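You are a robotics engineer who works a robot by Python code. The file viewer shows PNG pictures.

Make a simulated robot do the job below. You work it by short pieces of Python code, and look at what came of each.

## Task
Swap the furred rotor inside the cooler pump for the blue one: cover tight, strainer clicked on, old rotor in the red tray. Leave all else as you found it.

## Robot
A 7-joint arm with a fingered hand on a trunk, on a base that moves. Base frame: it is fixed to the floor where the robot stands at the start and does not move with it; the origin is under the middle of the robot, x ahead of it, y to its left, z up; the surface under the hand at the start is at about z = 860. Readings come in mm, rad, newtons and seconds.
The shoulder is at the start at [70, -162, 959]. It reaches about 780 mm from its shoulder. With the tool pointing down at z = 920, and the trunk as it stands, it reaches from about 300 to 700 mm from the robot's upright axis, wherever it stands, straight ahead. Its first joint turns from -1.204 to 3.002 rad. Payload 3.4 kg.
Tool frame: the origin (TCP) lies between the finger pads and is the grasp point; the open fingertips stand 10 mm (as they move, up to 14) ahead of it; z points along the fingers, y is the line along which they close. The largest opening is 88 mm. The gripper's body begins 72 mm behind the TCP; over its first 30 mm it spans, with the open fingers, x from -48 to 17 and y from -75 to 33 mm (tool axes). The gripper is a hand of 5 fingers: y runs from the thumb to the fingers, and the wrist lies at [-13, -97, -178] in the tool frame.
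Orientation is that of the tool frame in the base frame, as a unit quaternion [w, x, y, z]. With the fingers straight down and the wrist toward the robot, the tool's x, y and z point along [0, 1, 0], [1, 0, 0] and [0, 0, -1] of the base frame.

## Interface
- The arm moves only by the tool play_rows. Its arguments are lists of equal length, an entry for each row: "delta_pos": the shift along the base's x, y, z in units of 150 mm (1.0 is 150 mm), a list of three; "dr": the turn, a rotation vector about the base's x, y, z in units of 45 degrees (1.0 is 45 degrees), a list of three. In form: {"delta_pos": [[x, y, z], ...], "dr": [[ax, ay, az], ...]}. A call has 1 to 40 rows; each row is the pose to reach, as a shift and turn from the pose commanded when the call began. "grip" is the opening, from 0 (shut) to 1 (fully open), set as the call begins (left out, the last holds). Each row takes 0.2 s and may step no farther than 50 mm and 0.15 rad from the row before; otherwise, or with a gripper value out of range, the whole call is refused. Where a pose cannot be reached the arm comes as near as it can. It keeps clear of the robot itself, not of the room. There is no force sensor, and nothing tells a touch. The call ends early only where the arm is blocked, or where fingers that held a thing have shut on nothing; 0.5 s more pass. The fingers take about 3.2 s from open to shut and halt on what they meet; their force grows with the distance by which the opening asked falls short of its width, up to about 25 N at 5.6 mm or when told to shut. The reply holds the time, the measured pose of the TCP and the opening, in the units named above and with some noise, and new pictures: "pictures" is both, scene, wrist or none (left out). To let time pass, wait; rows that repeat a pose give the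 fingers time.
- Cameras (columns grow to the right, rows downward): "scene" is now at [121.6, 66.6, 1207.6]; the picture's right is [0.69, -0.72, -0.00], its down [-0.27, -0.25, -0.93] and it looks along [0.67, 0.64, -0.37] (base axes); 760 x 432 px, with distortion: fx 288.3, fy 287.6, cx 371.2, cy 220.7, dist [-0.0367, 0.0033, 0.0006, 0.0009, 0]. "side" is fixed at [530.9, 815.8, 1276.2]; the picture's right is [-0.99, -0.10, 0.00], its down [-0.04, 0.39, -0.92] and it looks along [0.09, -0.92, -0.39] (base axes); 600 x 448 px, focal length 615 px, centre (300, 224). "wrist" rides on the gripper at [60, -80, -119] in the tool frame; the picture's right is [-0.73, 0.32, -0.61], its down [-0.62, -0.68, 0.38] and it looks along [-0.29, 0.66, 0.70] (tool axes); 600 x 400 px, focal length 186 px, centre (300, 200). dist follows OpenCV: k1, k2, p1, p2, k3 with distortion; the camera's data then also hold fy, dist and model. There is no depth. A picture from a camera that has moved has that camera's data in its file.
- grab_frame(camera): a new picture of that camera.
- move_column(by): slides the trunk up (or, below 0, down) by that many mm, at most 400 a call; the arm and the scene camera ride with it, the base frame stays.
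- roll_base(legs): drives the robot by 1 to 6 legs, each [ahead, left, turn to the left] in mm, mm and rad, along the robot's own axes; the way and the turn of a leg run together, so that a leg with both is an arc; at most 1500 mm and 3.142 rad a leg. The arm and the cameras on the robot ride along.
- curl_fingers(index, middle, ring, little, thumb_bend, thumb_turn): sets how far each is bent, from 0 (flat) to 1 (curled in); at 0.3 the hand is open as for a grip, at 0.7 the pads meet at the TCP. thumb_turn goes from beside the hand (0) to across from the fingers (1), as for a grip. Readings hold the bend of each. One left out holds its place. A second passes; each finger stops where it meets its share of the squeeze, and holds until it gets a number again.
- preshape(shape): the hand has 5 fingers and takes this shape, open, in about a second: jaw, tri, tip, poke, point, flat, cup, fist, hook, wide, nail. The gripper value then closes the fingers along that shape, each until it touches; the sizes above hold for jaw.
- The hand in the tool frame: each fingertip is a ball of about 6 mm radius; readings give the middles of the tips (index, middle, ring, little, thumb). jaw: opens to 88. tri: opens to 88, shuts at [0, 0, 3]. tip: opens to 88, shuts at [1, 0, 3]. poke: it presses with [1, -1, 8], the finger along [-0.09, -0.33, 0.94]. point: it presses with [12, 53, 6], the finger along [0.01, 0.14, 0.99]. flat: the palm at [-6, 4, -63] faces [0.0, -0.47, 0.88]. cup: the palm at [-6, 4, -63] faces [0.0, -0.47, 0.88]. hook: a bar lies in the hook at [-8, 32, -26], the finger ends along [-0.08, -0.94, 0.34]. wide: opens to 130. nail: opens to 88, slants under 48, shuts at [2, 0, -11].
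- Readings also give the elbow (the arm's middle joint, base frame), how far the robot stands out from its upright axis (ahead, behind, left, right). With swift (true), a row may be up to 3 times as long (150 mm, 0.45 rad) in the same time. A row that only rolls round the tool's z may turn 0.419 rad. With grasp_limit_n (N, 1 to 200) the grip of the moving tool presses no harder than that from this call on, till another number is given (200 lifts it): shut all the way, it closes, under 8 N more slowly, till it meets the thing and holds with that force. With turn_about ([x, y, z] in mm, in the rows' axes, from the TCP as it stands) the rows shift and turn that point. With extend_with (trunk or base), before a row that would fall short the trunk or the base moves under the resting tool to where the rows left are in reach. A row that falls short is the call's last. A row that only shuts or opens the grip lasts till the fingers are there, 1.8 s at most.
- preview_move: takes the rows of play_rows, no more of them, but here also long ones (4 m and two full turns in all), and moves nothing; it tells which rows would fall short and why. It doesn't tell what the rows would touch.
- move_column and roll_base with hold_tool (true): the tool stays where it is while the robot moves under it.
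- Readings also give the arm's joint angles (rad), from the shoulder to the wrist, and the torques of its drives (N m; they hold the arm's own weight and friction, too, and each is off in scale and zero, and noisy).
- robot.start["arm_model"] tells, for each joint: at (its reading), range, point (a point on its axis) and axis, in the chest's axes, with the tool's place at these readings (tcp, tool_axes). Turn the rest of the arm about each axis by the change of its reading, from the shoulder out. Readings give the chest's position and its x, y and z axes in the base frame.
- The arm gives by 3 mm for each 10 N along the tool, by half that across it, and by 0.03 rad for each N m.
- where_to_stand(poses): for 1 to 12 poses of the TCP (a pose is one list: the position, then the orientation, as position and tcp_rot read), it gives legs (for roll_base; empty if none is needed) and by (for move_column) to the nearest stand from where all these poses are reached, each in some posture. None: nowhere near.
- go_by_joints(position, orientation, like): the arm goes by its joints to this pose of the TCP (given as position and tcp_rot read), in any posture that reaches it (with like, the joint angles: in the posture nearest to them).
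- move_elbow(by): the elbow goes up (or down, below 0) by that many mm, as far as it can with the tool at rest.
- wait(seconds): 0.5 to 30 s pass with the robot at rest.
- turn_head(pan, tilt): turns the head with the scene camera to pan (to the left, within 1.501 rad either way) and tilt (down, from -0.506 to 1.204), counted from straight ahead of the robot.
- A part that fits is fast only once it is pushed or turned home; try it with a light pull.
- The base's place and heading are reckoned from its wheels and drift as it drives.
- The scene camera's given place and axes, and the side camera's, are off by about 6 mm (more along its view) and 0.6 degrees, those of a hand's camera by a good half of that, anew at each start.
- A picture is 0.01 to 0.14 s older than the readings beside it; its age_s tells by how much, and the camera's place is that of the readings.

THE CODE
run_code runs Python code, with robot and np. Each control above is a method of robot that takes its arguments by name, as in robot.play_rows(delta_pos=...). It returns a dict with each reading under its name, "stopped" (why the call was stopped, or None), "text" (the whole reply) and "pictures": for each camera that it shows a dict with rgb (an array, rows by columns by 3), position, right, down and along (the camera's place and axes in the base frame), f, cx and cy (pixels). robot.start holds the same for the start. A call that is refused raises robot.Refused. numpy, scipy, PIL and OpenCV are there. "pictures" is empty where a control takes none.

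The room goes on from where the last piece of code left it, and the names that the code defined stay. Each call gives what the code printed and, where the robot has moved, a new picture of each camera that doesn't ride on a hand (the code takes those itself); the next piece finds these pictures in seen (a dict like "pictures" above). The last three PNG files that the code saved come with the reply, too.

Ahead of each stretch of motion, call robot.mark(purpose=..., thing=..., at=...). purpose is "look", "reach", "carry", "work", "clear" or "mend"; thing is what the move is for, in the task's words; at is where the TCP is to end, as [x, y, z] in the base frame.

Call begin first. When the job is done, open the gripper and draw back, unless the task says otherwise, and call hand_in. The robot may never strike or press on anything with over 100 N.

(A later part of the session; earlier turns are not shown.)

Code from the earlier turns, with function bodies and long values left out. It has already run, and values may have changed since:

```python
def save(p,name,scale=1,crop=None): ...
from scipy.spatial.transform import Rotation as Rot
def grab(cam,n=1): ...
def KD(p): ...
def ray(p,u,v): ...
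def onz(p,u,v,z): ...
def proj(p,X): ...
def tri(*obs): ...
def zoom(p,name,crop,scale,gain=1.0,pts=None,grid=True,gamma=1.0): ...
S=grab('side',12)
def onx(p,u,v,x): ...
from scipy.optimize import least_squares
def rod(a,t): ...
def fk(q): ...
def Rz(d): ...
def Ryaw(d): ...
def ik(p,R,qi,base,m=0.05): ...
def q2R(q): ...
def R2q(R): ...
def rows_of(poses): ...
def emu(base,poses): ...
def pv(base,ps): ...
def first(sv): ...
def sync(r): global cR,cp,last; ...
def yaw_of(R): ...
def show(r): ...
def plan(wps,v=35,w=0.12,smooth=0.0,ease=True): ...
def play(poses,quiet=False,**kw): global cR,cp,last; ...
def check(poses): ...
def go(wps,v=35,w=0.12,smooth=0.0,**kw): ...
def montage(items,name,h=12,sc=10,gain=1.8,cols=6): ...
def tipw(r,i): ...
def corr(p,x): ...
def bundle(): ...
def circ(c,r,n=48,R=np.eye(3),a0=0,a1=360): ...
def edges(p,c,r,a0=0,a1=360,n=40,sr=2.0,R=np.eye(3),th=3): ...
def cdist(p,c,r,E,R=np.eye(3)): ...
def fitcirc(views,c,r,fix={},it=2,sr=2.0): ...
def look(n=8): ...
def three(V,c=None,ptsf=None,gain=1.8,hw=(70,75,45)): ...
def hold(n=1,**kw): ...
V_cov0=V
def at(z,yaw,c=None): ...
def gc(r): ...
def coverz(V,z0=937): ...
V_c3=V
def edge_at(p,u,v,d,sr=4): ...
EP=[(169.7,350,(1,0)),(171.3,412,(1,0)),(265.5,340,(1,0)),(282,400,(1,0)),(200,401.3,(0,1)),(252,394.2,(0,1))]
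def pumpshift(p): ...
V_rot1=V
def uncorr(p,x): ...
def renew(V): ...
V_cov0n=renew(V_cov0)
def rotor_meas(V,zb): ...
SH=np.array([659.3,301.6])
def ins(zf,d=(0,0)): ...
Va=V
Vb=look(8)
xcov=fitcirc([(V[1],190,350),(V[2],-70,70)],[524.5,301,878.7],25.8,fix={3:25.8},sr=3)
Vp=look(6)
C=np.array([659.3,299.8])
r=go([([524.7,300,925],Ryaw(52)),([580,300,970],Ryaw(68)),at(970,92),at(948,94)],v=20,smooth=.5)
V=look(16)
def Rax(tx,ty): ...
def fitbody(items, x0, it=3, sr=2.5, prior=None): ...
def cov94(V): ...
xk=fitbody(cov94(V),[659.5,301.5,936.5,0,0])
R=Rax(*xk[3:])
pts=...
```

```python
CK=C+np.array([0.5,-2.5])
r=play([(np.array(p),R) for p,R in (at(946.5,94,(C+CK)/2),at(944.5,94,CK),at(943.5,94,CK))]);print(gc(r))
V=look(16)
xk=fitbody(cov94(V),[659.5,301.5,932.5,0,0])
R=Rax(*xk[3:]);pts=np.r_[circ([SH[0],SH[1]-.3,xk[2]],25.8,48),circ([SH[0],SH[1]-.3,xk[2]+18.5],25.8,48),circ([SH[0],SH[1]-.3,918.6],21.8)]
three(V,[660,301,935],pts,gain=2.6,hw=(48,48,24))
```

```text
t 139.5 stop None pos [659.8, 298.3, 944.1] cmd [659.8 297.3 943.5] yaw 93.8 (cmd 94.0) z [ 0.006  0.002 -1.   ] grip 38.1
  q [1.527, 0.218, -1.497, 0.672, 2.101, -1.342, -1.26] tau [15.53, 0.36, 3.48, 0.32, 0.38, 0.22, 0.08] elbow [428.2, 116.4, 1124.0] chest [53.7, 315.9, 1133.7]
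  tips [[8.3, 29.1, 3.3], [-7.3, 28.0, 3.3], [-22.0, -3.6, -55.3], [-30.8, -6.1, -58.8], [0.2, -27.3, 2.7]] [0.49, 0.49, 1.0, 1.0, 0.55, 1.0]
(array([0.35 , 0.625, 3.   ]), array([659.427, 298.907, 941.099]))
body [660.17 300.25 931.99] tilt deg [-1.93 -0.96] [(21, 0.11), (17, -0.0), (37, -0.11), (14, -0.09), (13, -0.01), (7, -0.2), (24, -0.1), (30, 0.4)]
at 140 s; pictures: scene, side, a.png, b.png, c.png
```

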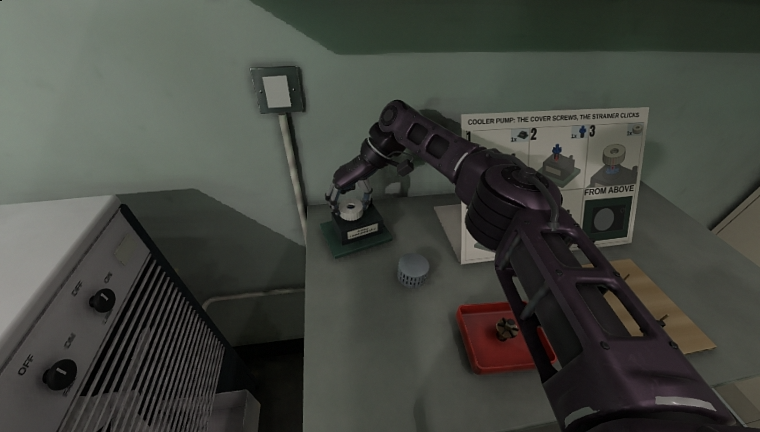

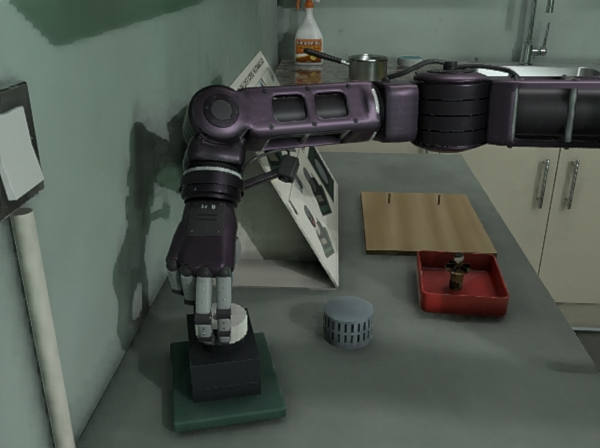

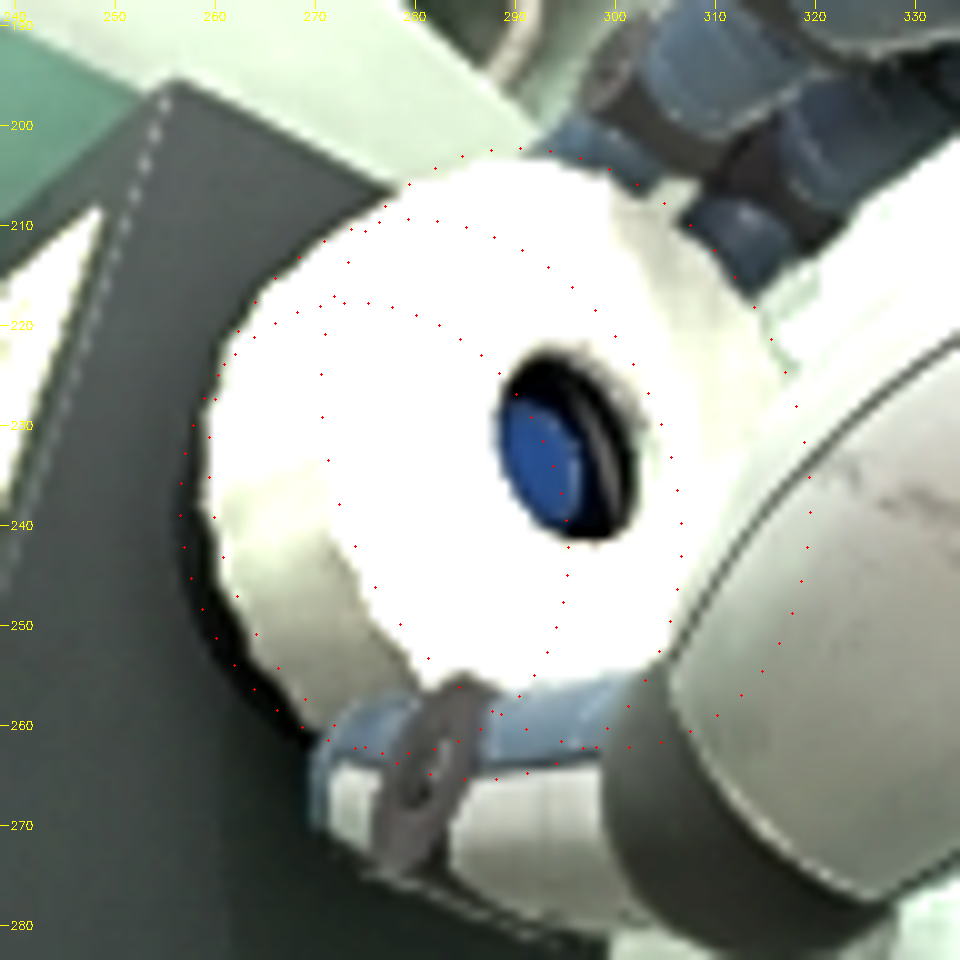

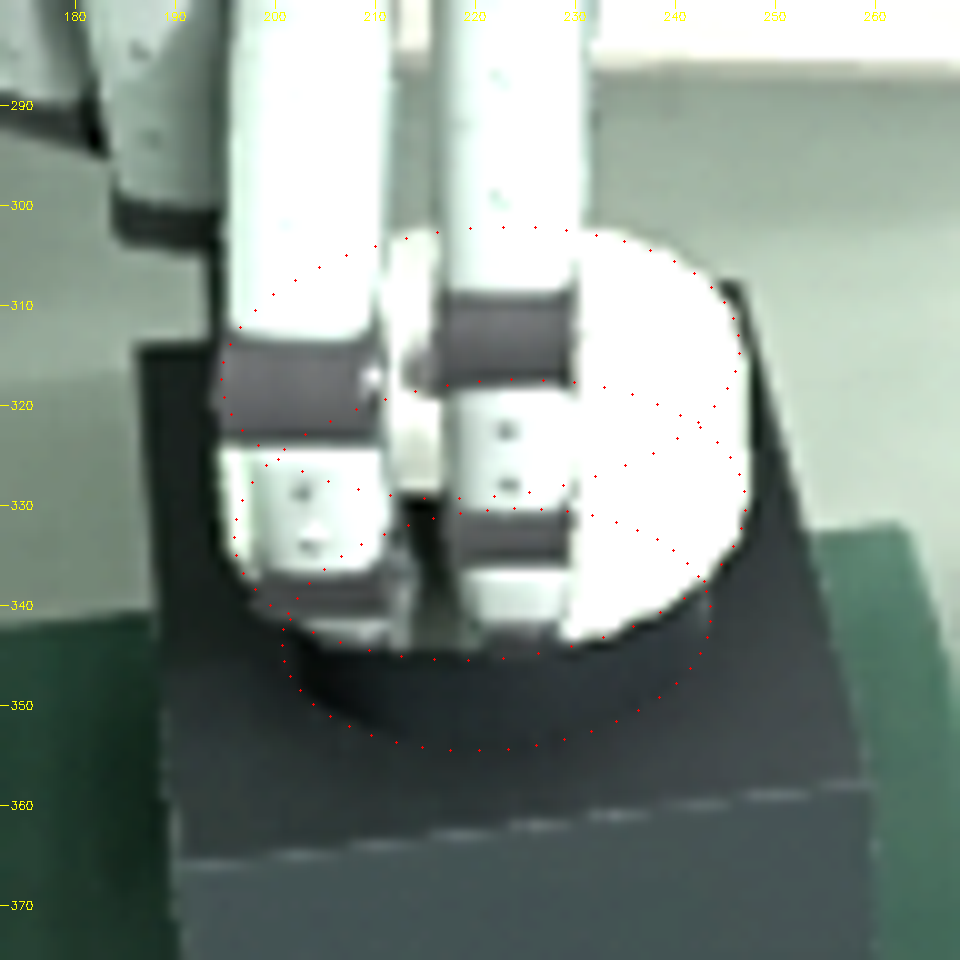

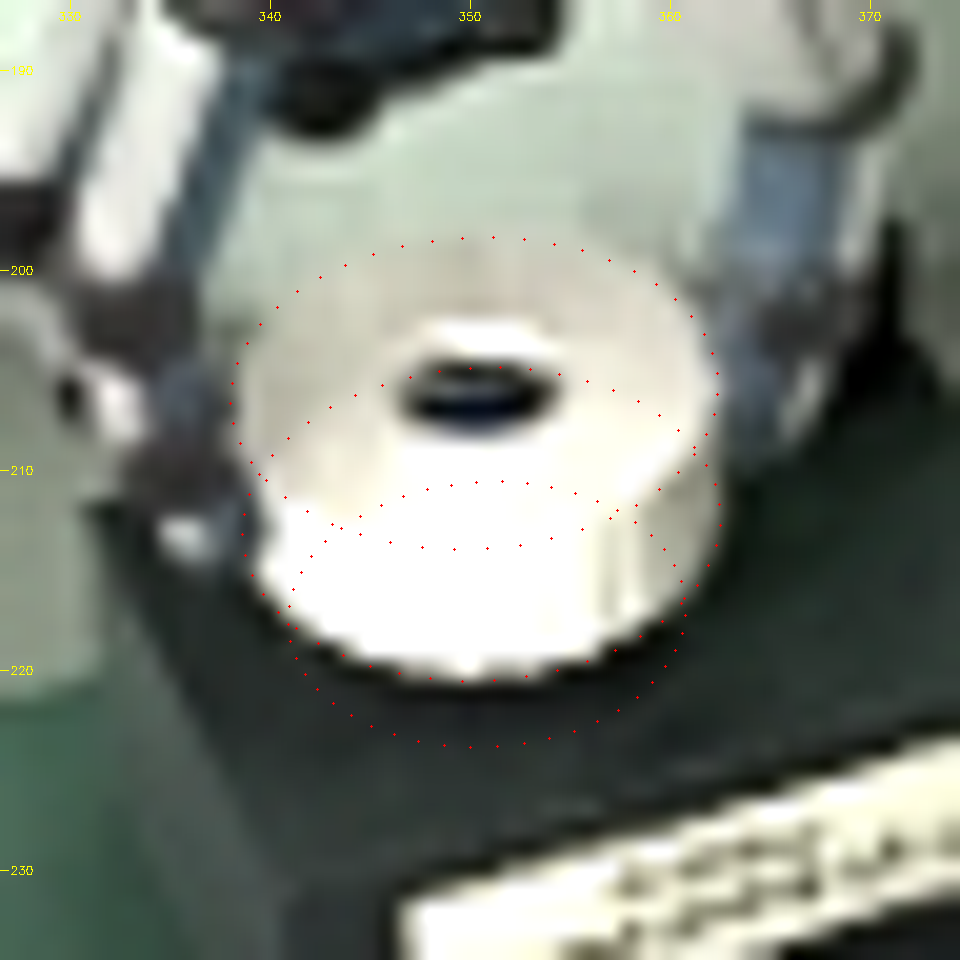

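```python
CK=np.array([659.5,297.7])
r=play([(np.array(p),R) for p,R in [at(z,94,CK) for z in (942.3,940.8,939.3,937.8,936.5,935.5)]]);print(gc(r))
def coverz(V,z0):
    a=fitcirc([(V[1],200,340)],[659.4,301.1,z0],25.8,fix={0:659.4,1:301.1,3:25.8},sr=2.5)
    b=fitcirc([(V[1],40,160)],[659.4,301.1,z0-18.5],25.8,fix={0:659.4,1:301.1,3:25.8},sr=2.5)
    return a[2],b[2]
print('tight ref');
fitcirc([(V_cov0n[1],200,340)],[660,301,938],25.8,fix={0:660,1:301,3:25.8});fitcirc([(V_cov0n[1],40,160)],[660,301,919.6],25.8,fix={0:660,1:301,3:25.8})
V=look(12);coverz(V,944.5);pumpshift(V[1])
xk=fitbody(cov94(V),[659.5,301,926,0,0])
three(V,[660,301,935],gain=1.7,hw=(48,48,24))
```

```text
t 140.9 stop None pos [659.9, 300.2, 936.8] cmd [659.5 297.7 935.5] yaw 94.4 (cmd 94.0) z [ 0.008  0.002 -1.   ] grip 38.1
  q [1.515, 0.208, -1.492, 0.649, 2.098, -1.346, -1.283] tau [14.78, -0.61, 3.33, 0.0, 0.28, 0.15, 0.02] elbow [429.6, 120.1, 1118.3] chest [53.6, 315.8, 1133.7]
  tips [[8.3, 29.1, 3.3], [-7.3, 28.0, 3.3], [-22.0, -3.6, -55.3], [-30.8, -6.1, -58.8], [0.4, -26.7, 1.6]] [0.49, 0.49, 1.0, 1.0, 0.55, 1.0]
(array([0.45 , 0.925, 2.45 ]), array([659.4  , 301.094, 934.348]))
tight ref
fit [660.   301.   938.12  25.8 ] [(40, 0.1)]
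fit [660.   301.   919.72  25.8 ] [(40, 0.11)]
fit [659.4  301.1  943.77  25.8 ] [(24, 0.1)]
fit [659.4  301.1  925.53  25.8 ] [(34, 0.23)]
pump edges [0.05, 0.9, -0.05, 0.15, 0.15, 0.05]
body [659.94 300.74 925.33] tilt deg [-1.41 -0.7 ] [(22, 0.15), (17, 0.3), (37, -0.09), (13, -0.18), (13, -0.01), (7, -0.22), (22, 0.11), (30, 0.2)]
at 141 s; pictures: scene, side, a.png, b.png, c.png
```

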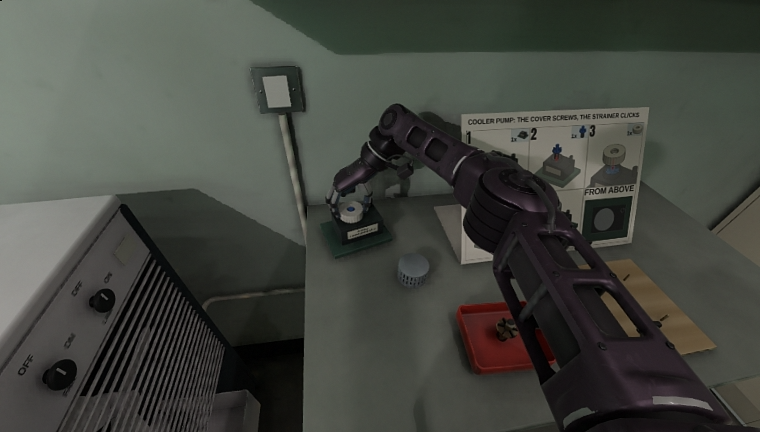

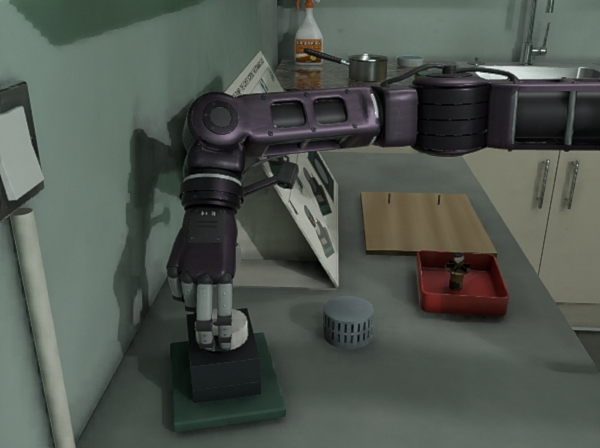

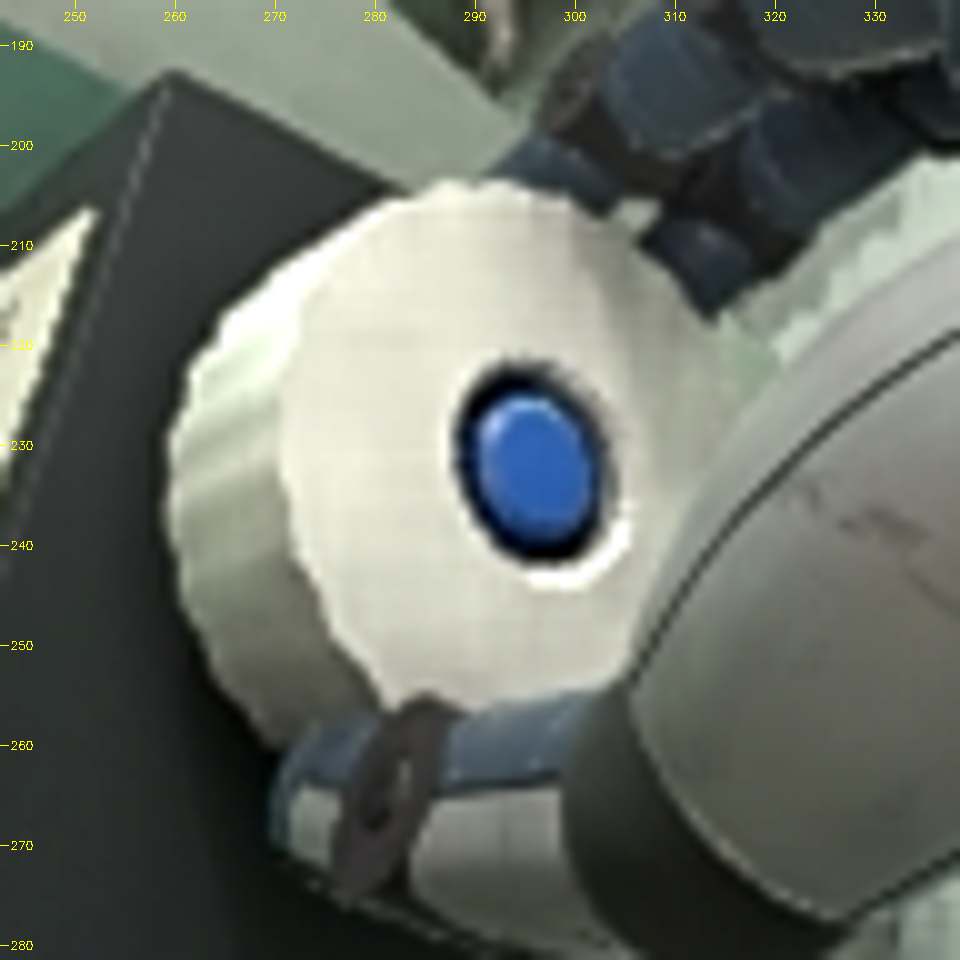

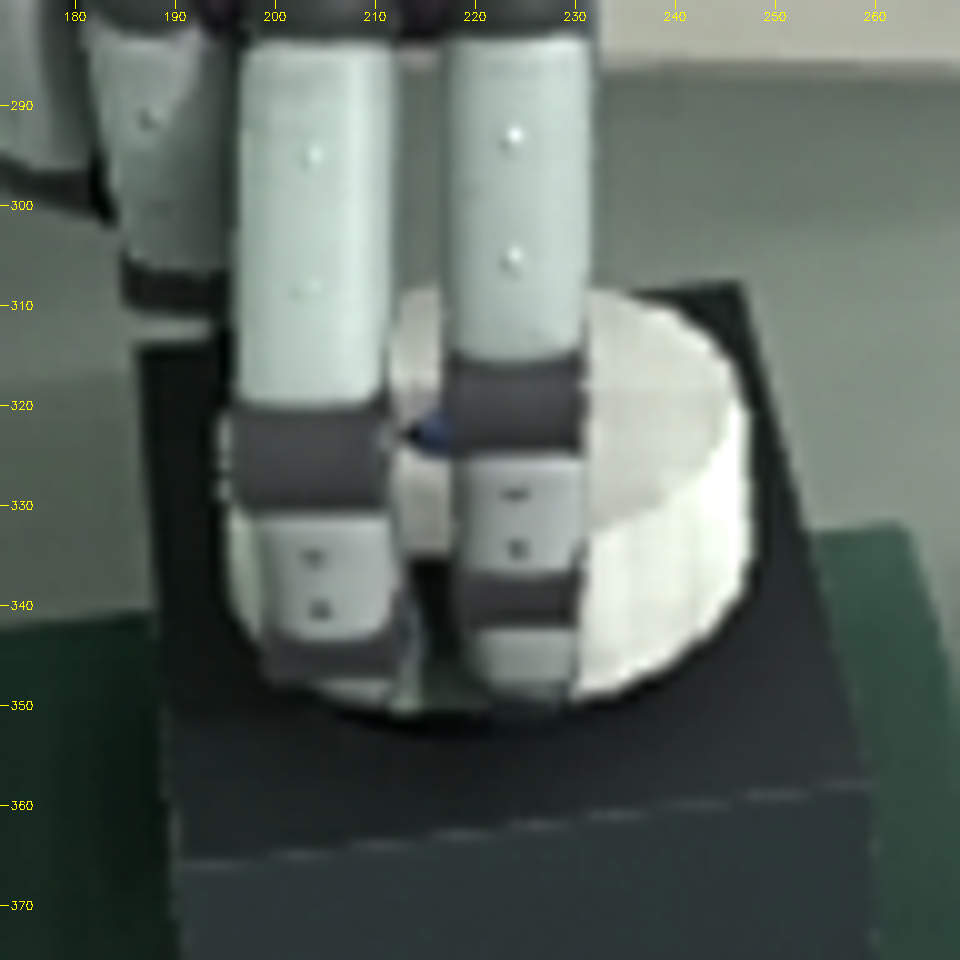

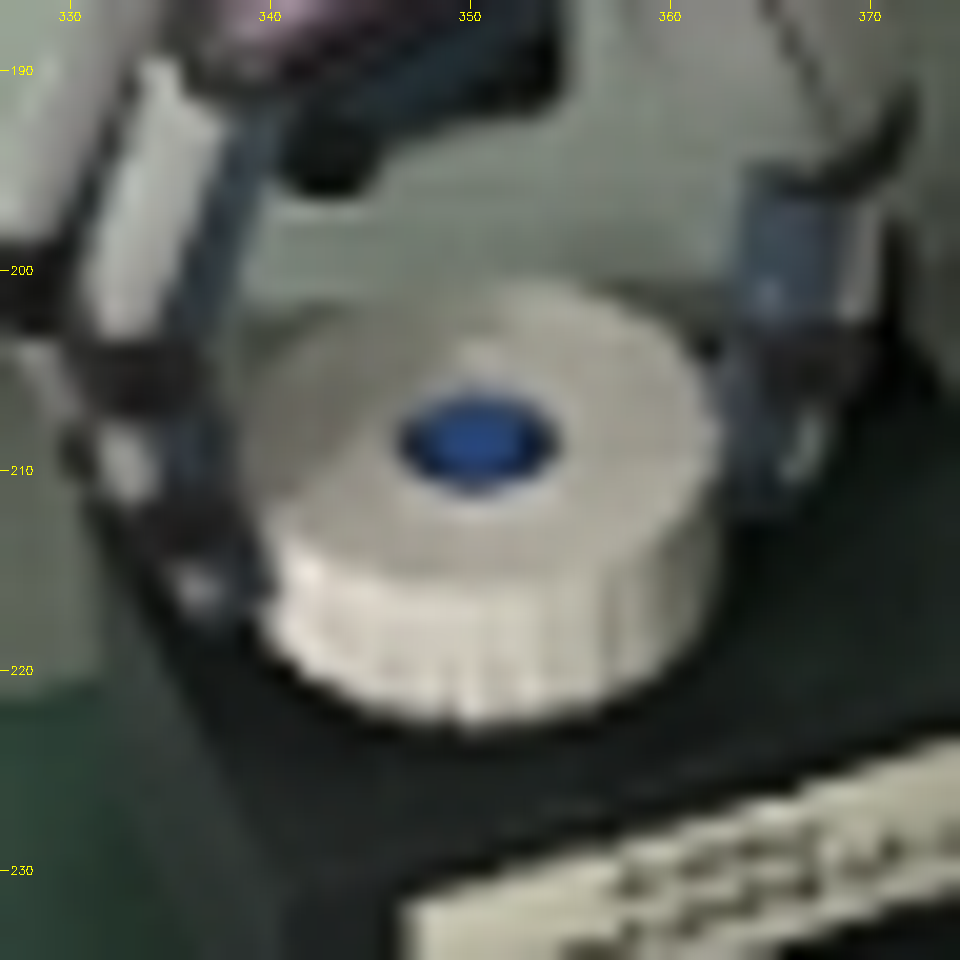

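```python
C=np.array([659.3,299.2])
def atc(z,yaw,oy): 
    c=C-oy*np.array([np.cos(np.radians(yaw)),np.sin(np.radians(yaw))]);return at(z,yaw,c)
robot.mark(purpose='work',thing='cover',at=[659,299,934])
r=go([atc(935.3-1.1*(94-a)/138,a,1.3) for a in np.linspace(94,-44,7)[1:]],w=0.18);print(gc(r))
V=look(10);coverz(V,942.7);pumpshift(V[1])
three(V,[660,301,930],gain=1.6,hw=(60,100,40))
```

```text
t 144.4 stop None pos [658.6, 301.0, 935.9] cmd [658.4 300.1 934.2] yaw -43.8 (cmd -44.0) z [-0.003 -0.003 -1.   ] grip 38.1
  q [1.855, 0.026, -2.171, 1.21, 1.431, -1.347, 1.958] tau [13.99, 0.05, 3.64, -1.93, -0.13, 0.18, 0.1] elbow [422.1, 173.0, 1205.9] chest [53.2, 316.3, 1133.9]
  tips [[8.3, 29.1, 3.3], [-6.6, 28.3, 3.1], [-22.0, -3.6, -55.3], [-30.8, -6.1, -58.8], [-1.0, -28.0, 1.6]] [0.49, 0.49, 1.0, 1.0, 0.57, 1.0]
(array([-0.075,  0.35 ,  2.4  ]), array([658.794, 300.695, 933.5  ]))
fit [659.4  301.1  942.81  25.8 ] [(34, 0.2)]
fit [659.4  301.1  924.37  25.8 ] [(40, 0.1)]
pump edges [0.0, 0.9, 0.05, 0.6, 0.2, 0.05]
at 144 s; pictures: scene, side, a.png, b.png, c.png
```

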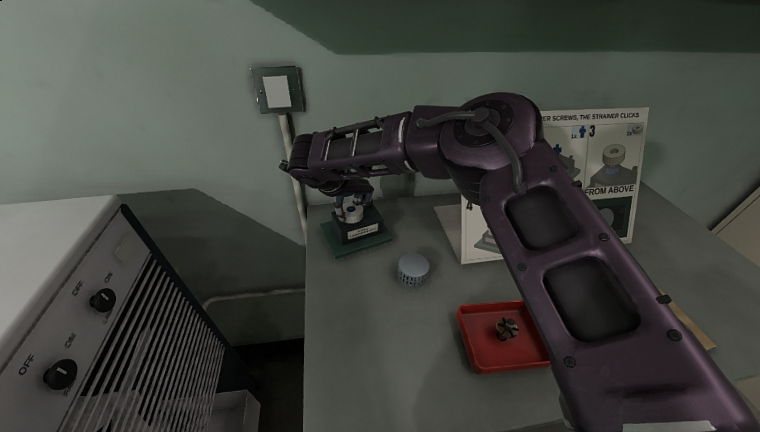

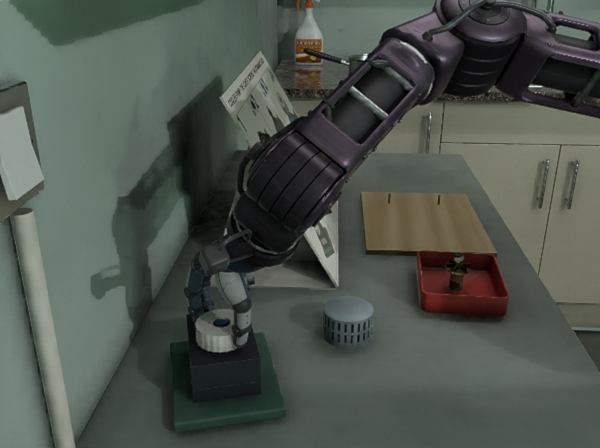

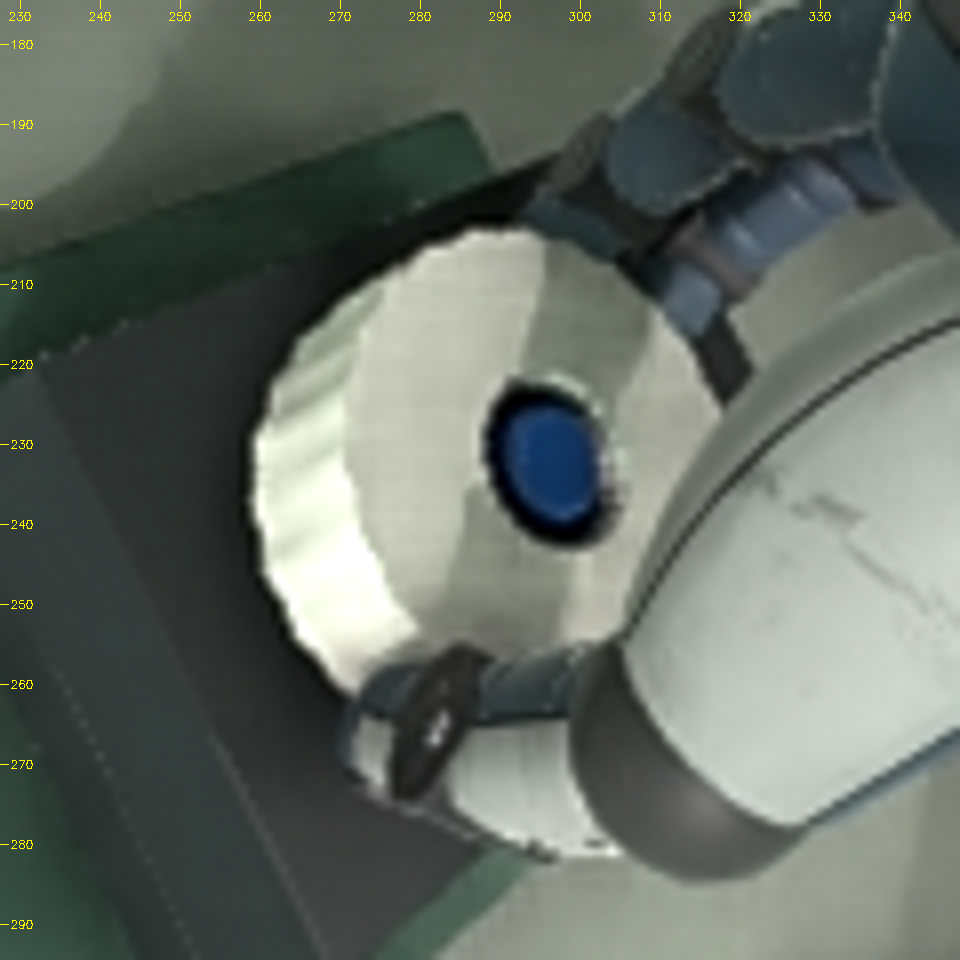

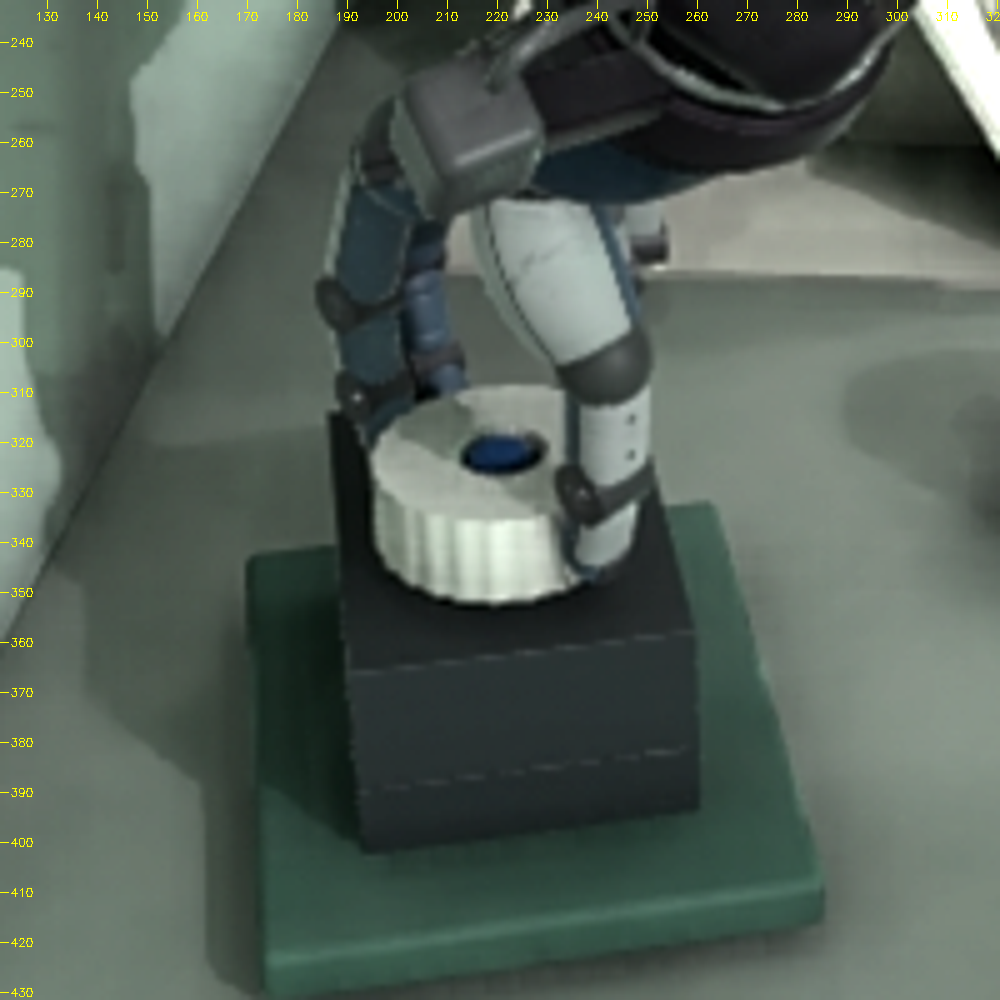

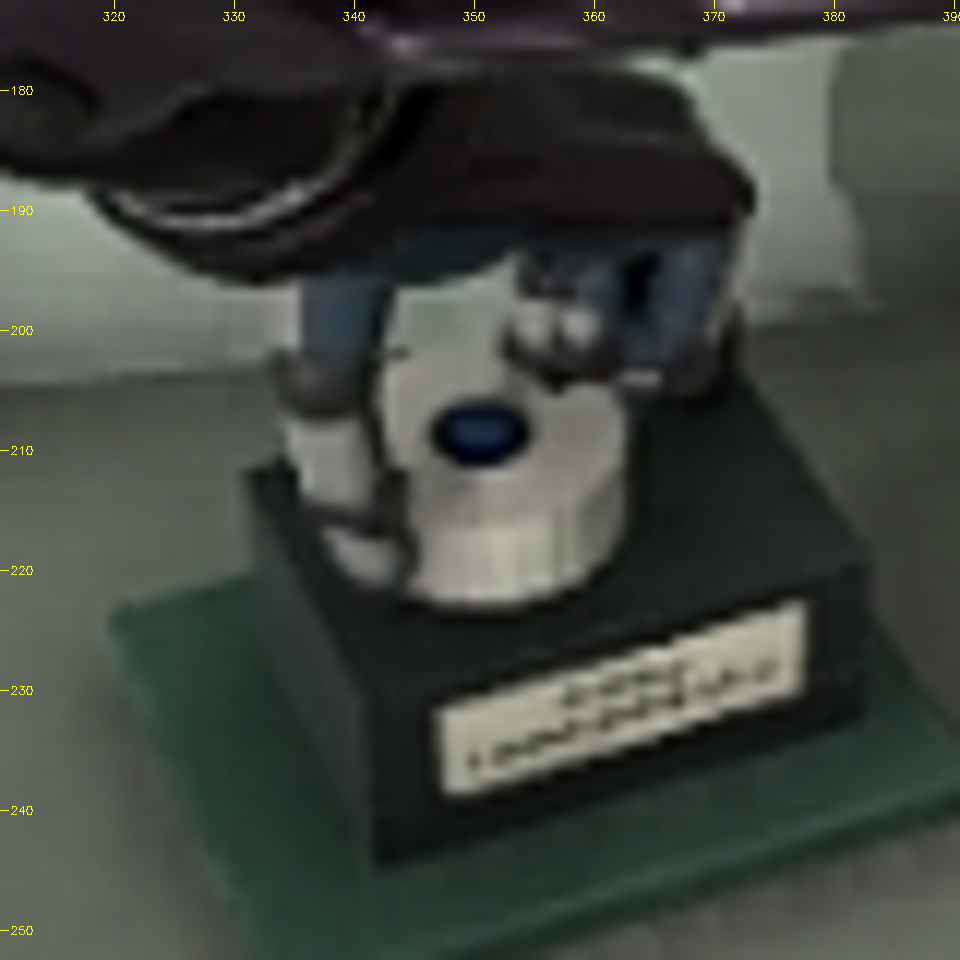

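```python
C=np.array([659.4,299.3])
def stroke(top,y1=-44,y0=97,w=0.2):
    z=top-7.6
    hold(1,grip=0.71,quiet=True)
    go([at(z,y0)],w=0.3,quiet=True)
    r=hold(1,grip=0.0,quiet=True);print(gc(r),r['grip_width'])
    dz=(y0-y1)/360*2.85
    r=go([at(z-dz-0.6,y1)],w=w);print(gc(r))
    V=look(8);a,b=coverz(V,top-dz);pumpshift(V[1])
    return r,V,(a+b+18.4)/2
top=942.8
for k in range(3):
    robot.mark(purpose='work',thing='cover',at=[659,299,round(top-9.3)])
    r,V,t2=stroke(top);print('top',t2)
    ok=r['stopped'] is None and 0.7<top-t2<1.5 and abs(edge_at(V[1],*EP[1])-edge_at(S,*EP[1])-0.9)<0.8
    top=t2
    if not ok: break
three(V,[660,301,930],gain=1.6,hw=(60,100,40))
```

```text
(array([-0.15 , -1.8  ,  2.875]), array([659.468, 300.356, 932.51 ])) 37.8
t 153.5 stop None pos [660.5, 300.5, 934.3] cmd [659.4 299.3 933.5] yaw -43.7 (cmd -44.0) z [ 0.003 -0.003 -1.   ] grip 36.9
  q [1.869, 0.017, -2.206, 1.208, 1.456, -1.318, 1.963] tau [13.33, -0.19, 3.66, -1.56, 0.31, -0.29, 0.02] elbow [421.8, 175.3, 1207.1] chest [53.1, 315.7, 1133.8]
  tips [[8.2, 26.4, 3.2], [-7.2, 26.4, 2.1], [-20.5, -3.7, -55.6], [-31.3, -4.9, -58.6], [-0.8, -30.0, 3.1]] [0.52, 0.51, 1.0, 1.0, 0.53, 1.0]
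(array([-0.15 , -1.8  ,  2.875]), array([659.106, 301.628, 931.417]))
fit [659.4  301.1  941.65  25.8 ] [(31, 0.18)]
fit [659.4  301.1  923.28  25.8 ] [(39, 0.11)]
pump edges [0.0, 0.85, 0.1, 0.55, 0.05, 0.1]
top 941.6641604397241
(array([ 0.625, -0.725,  2.9  ]), array([658.868, 300.326, 932.594])) 38.1
t 162.6 stop None pos [660.2, 300.8, 933.3] cmd [659.4 299.3 932.3] yaw -44.1 (cmd -44.0) z [ 0.001  0.003 -1.   ] grip 37.4
  q [1.873, 0.016, -2.208, 1.21, 1.463, -1.318, 1.969] tau [12.59, 0.74, 3.04, -1.21, 0.37, -0.49, -0.04] elbow [419.8, 170.8, 1210.0] chest [53.6, 317.2, 1134.1]
  tips [[7.7, 26.8, 3.1], [-7.6, 28.1, 2.3], [-21.3, -3.1, -54.3], [-30.4, -5.1, -59.5], [1.0, -28.8, 2.7]] [0.5, 0.5, 1.0, 1.0, 0.55, 1.0]
(array([ 0.525, -0.675,  2.7  ]), array([660.083, 301.654, 930.602]))
fit [659.4  301.1  940.42  25.8 ] [(34, 0.24)]
fit [659.4  301.1  922.15  25.8 ] [(39, 0.11)]
pump edges [0.0, 0.85, 0.1, 0.6, 0.05, 0.05]
top 940.4854283556286
(array([0.425, 0.15 , 2.675]), array([660.165, 300.002, 929.724])) 38.0
t 173.2 stop None pos [659.4, 301.3, 931.7] cmd [659.4 299.3 931.2] yaw -44.1 (cmd -44.0) z [-0.001 -0.003 -1.   ] grip 37.8
  q [1.862, 0.016, -2.197, 1.204, 1.452, -1.326, 1.965] tau [15.2, 0.51, 3.87, -2.99, -0.56, 0.05, 0.18] elbow [419.2, 171.6, 1204.8] chest [51.9, 317.0, 1133.1]
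  tips [[8.0, 27.9, 4.4], [-7.4, 28.1, 3.0], [-21.4, -3.2, -54.6], [-31.1, -3.6, -59.9], [0.6, -28.6, 2.7]] [0.49, 0.5, 1.0, 1.0, 0.55, 1.0]
(array([ 0.45, -0.3 ,  3.2 ]), array([659.494, 301.824, 928.499]))
fit [659.4 301.1 939.3  25.8] [(34, 0.15)]
fit [659.4  301.1  920.95  25.8 ] [(39, 0.11)]
pump edges [0.0, 0.9, 0.1, 0.6, 0.25, 0.25]
top 939.3264300756352
at 173 s; pictures: scene, side, a.png, b.png, c.png
```

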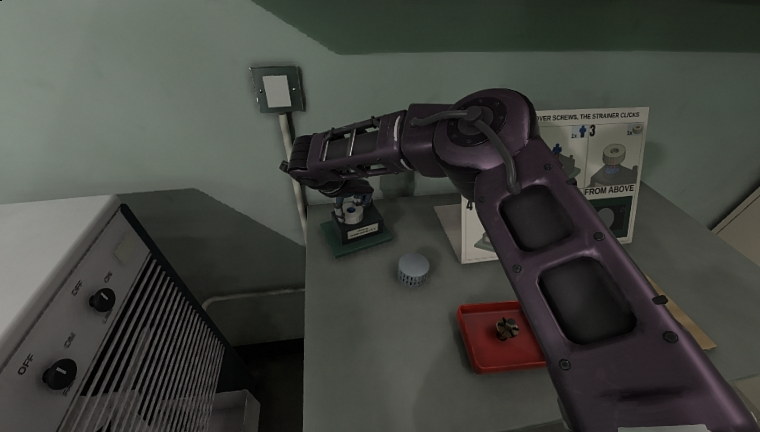

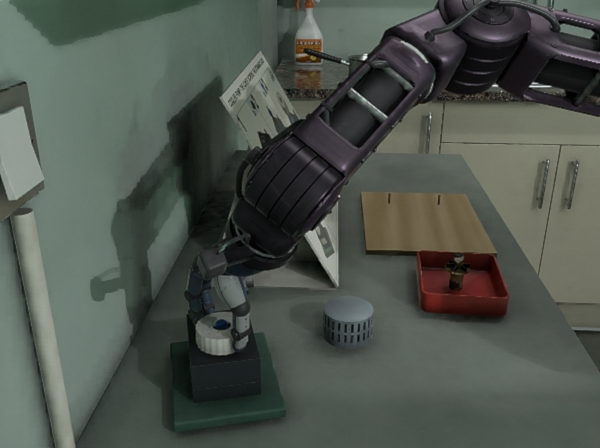

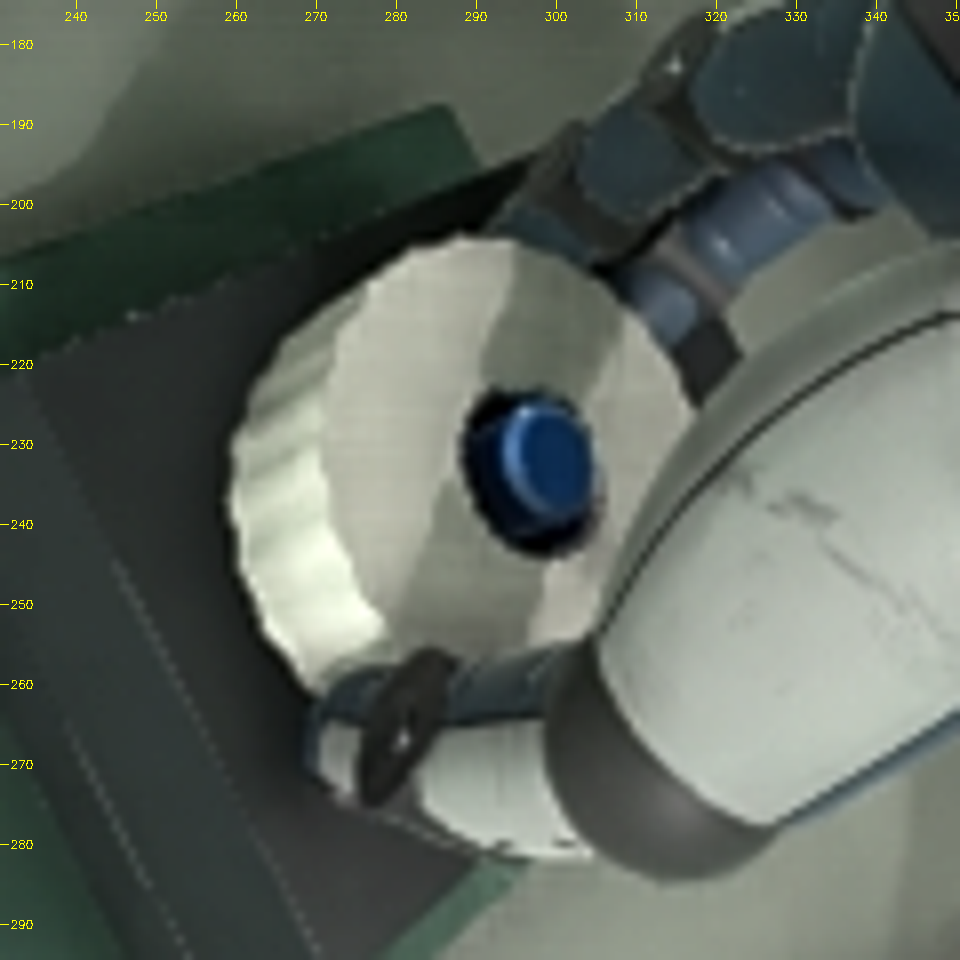

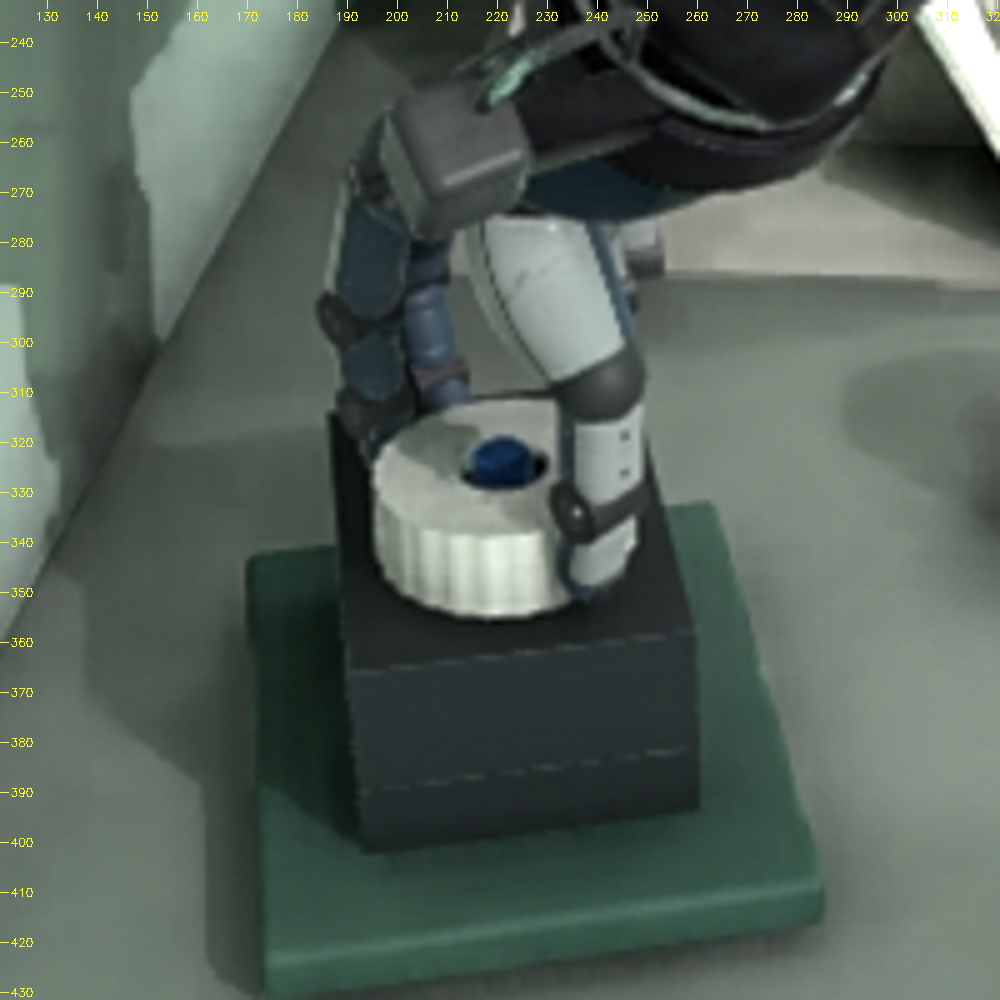

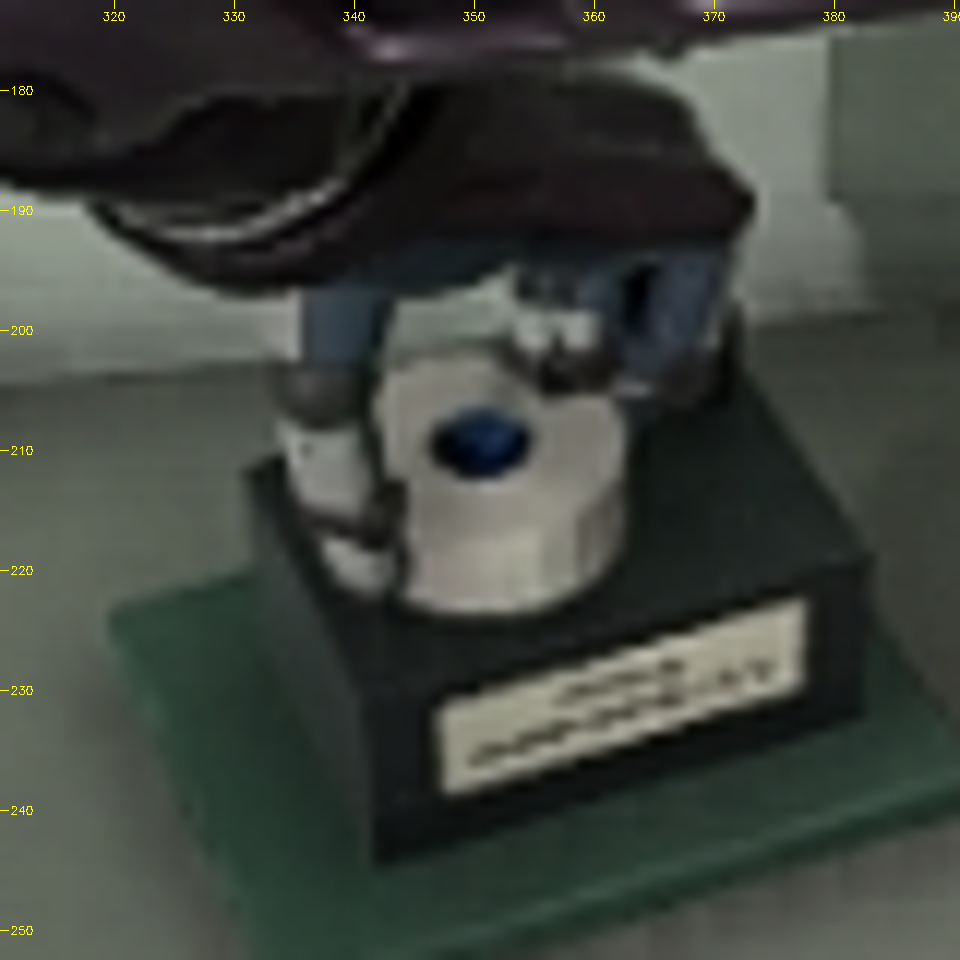

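```python
robot.mark(purpose='work',thing='cover',at=[659,299,930])
r,V,top=stroke(top,y0=52);print(top)
r,V,top=stroke(top+0.5,y0=80,y1=40,w=0.14);print(top)
V_t0=V
three(V,[660,301,930],gain=1.6,hw=(60,100,40))
```

```text
(array([ 0.225, -1.15 ,  3.65 ]), array([658.328, 298.752, 928.743])) 38.8
t 180.7 stop None pos [659.2, 300.8, 930.7] cmd [659.4 299.3 930.4] yaw -43.8 (cmd -44.0) z [-0.004 -0.002 -1.   ] grip 37.6
  q [1.826, 0.038, -2.133, 1.199, 1.396, -1.368, 1.951] tau [13.52, 0.48, 3.31, -2.31, -0.26, -0.25, 0.06] elbow [424.5, 167.3, 1196.2] chest [52.1, 317.6, 1133.2]
  tips [[8.5, 27.5, 3.9], [-7.2, 28.1, 3.3], [-20.9, -5.0, -54.5], [-30.7, -4.9, -59.5], [-0.2, -30.1, 3.7]] [0.5, 0.5, 1.0, 1.0, 0.55, 1.0]
(array([ 0.225, -1.15 ,  3.65 ]), array([658.513, 301.753, 927.051]))
fit [659.4  301.1  938.54  25.8 ] [(32, 0.19)]
fit [659.4  301.1  920.19  25.8 ] [(40, 0.19)]
pump edges [0.0, 0.9, 0.1, 0.6, 0.25, 0.2]
938.5638850689027
(array([ 0.475, -0.1  ,  3.   ]), array([658.527, 300.988, 928.998])) 38.6
t 188.2 stop None pos [659.7, 301.7, 931.9] cmd [659.4 299.3 930.5] yaw 40.2 (cmd 40.0) z [ 0.003  0.005 -1.   ] grip 38.1
  q [1.758, 0.424, -1.984, 1.381, 1.627, -0.644, 0.293] tau [14.51, 0.49, 3.83, -1.58, -0.31, -0.03, 0.05] elbow [410.0, 49.1, 1180.4] chest [53.5, 316.3, 1134.3]
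  tips [[6.5, 27.8, 3.1], [-7.2, 28.6, 2.9], [-21.0, -4.6, -55.0], [-30.9, -4.6, -59.1], [0.0, -29.9, 3.2]] [0.51, 0.5, 1.0, 1.0, 0.55, 1.0]
(array([-0.175, -0.85 ,  3.1  ]), array([659.172, 301.035, 928.795]))
fit [659.4  301.1  938.34  25.8 ] [(40, 0.15)]
fit [659.4  301.1  919.91  25.8 ] [(39, 0.1)]
pump edges [0.05, 0.9, 0.1, 0.25, 0.3, 0.1]
938.3230942224086
at 188 s; pictures: scene, side, a.png, b.png, c.png
```

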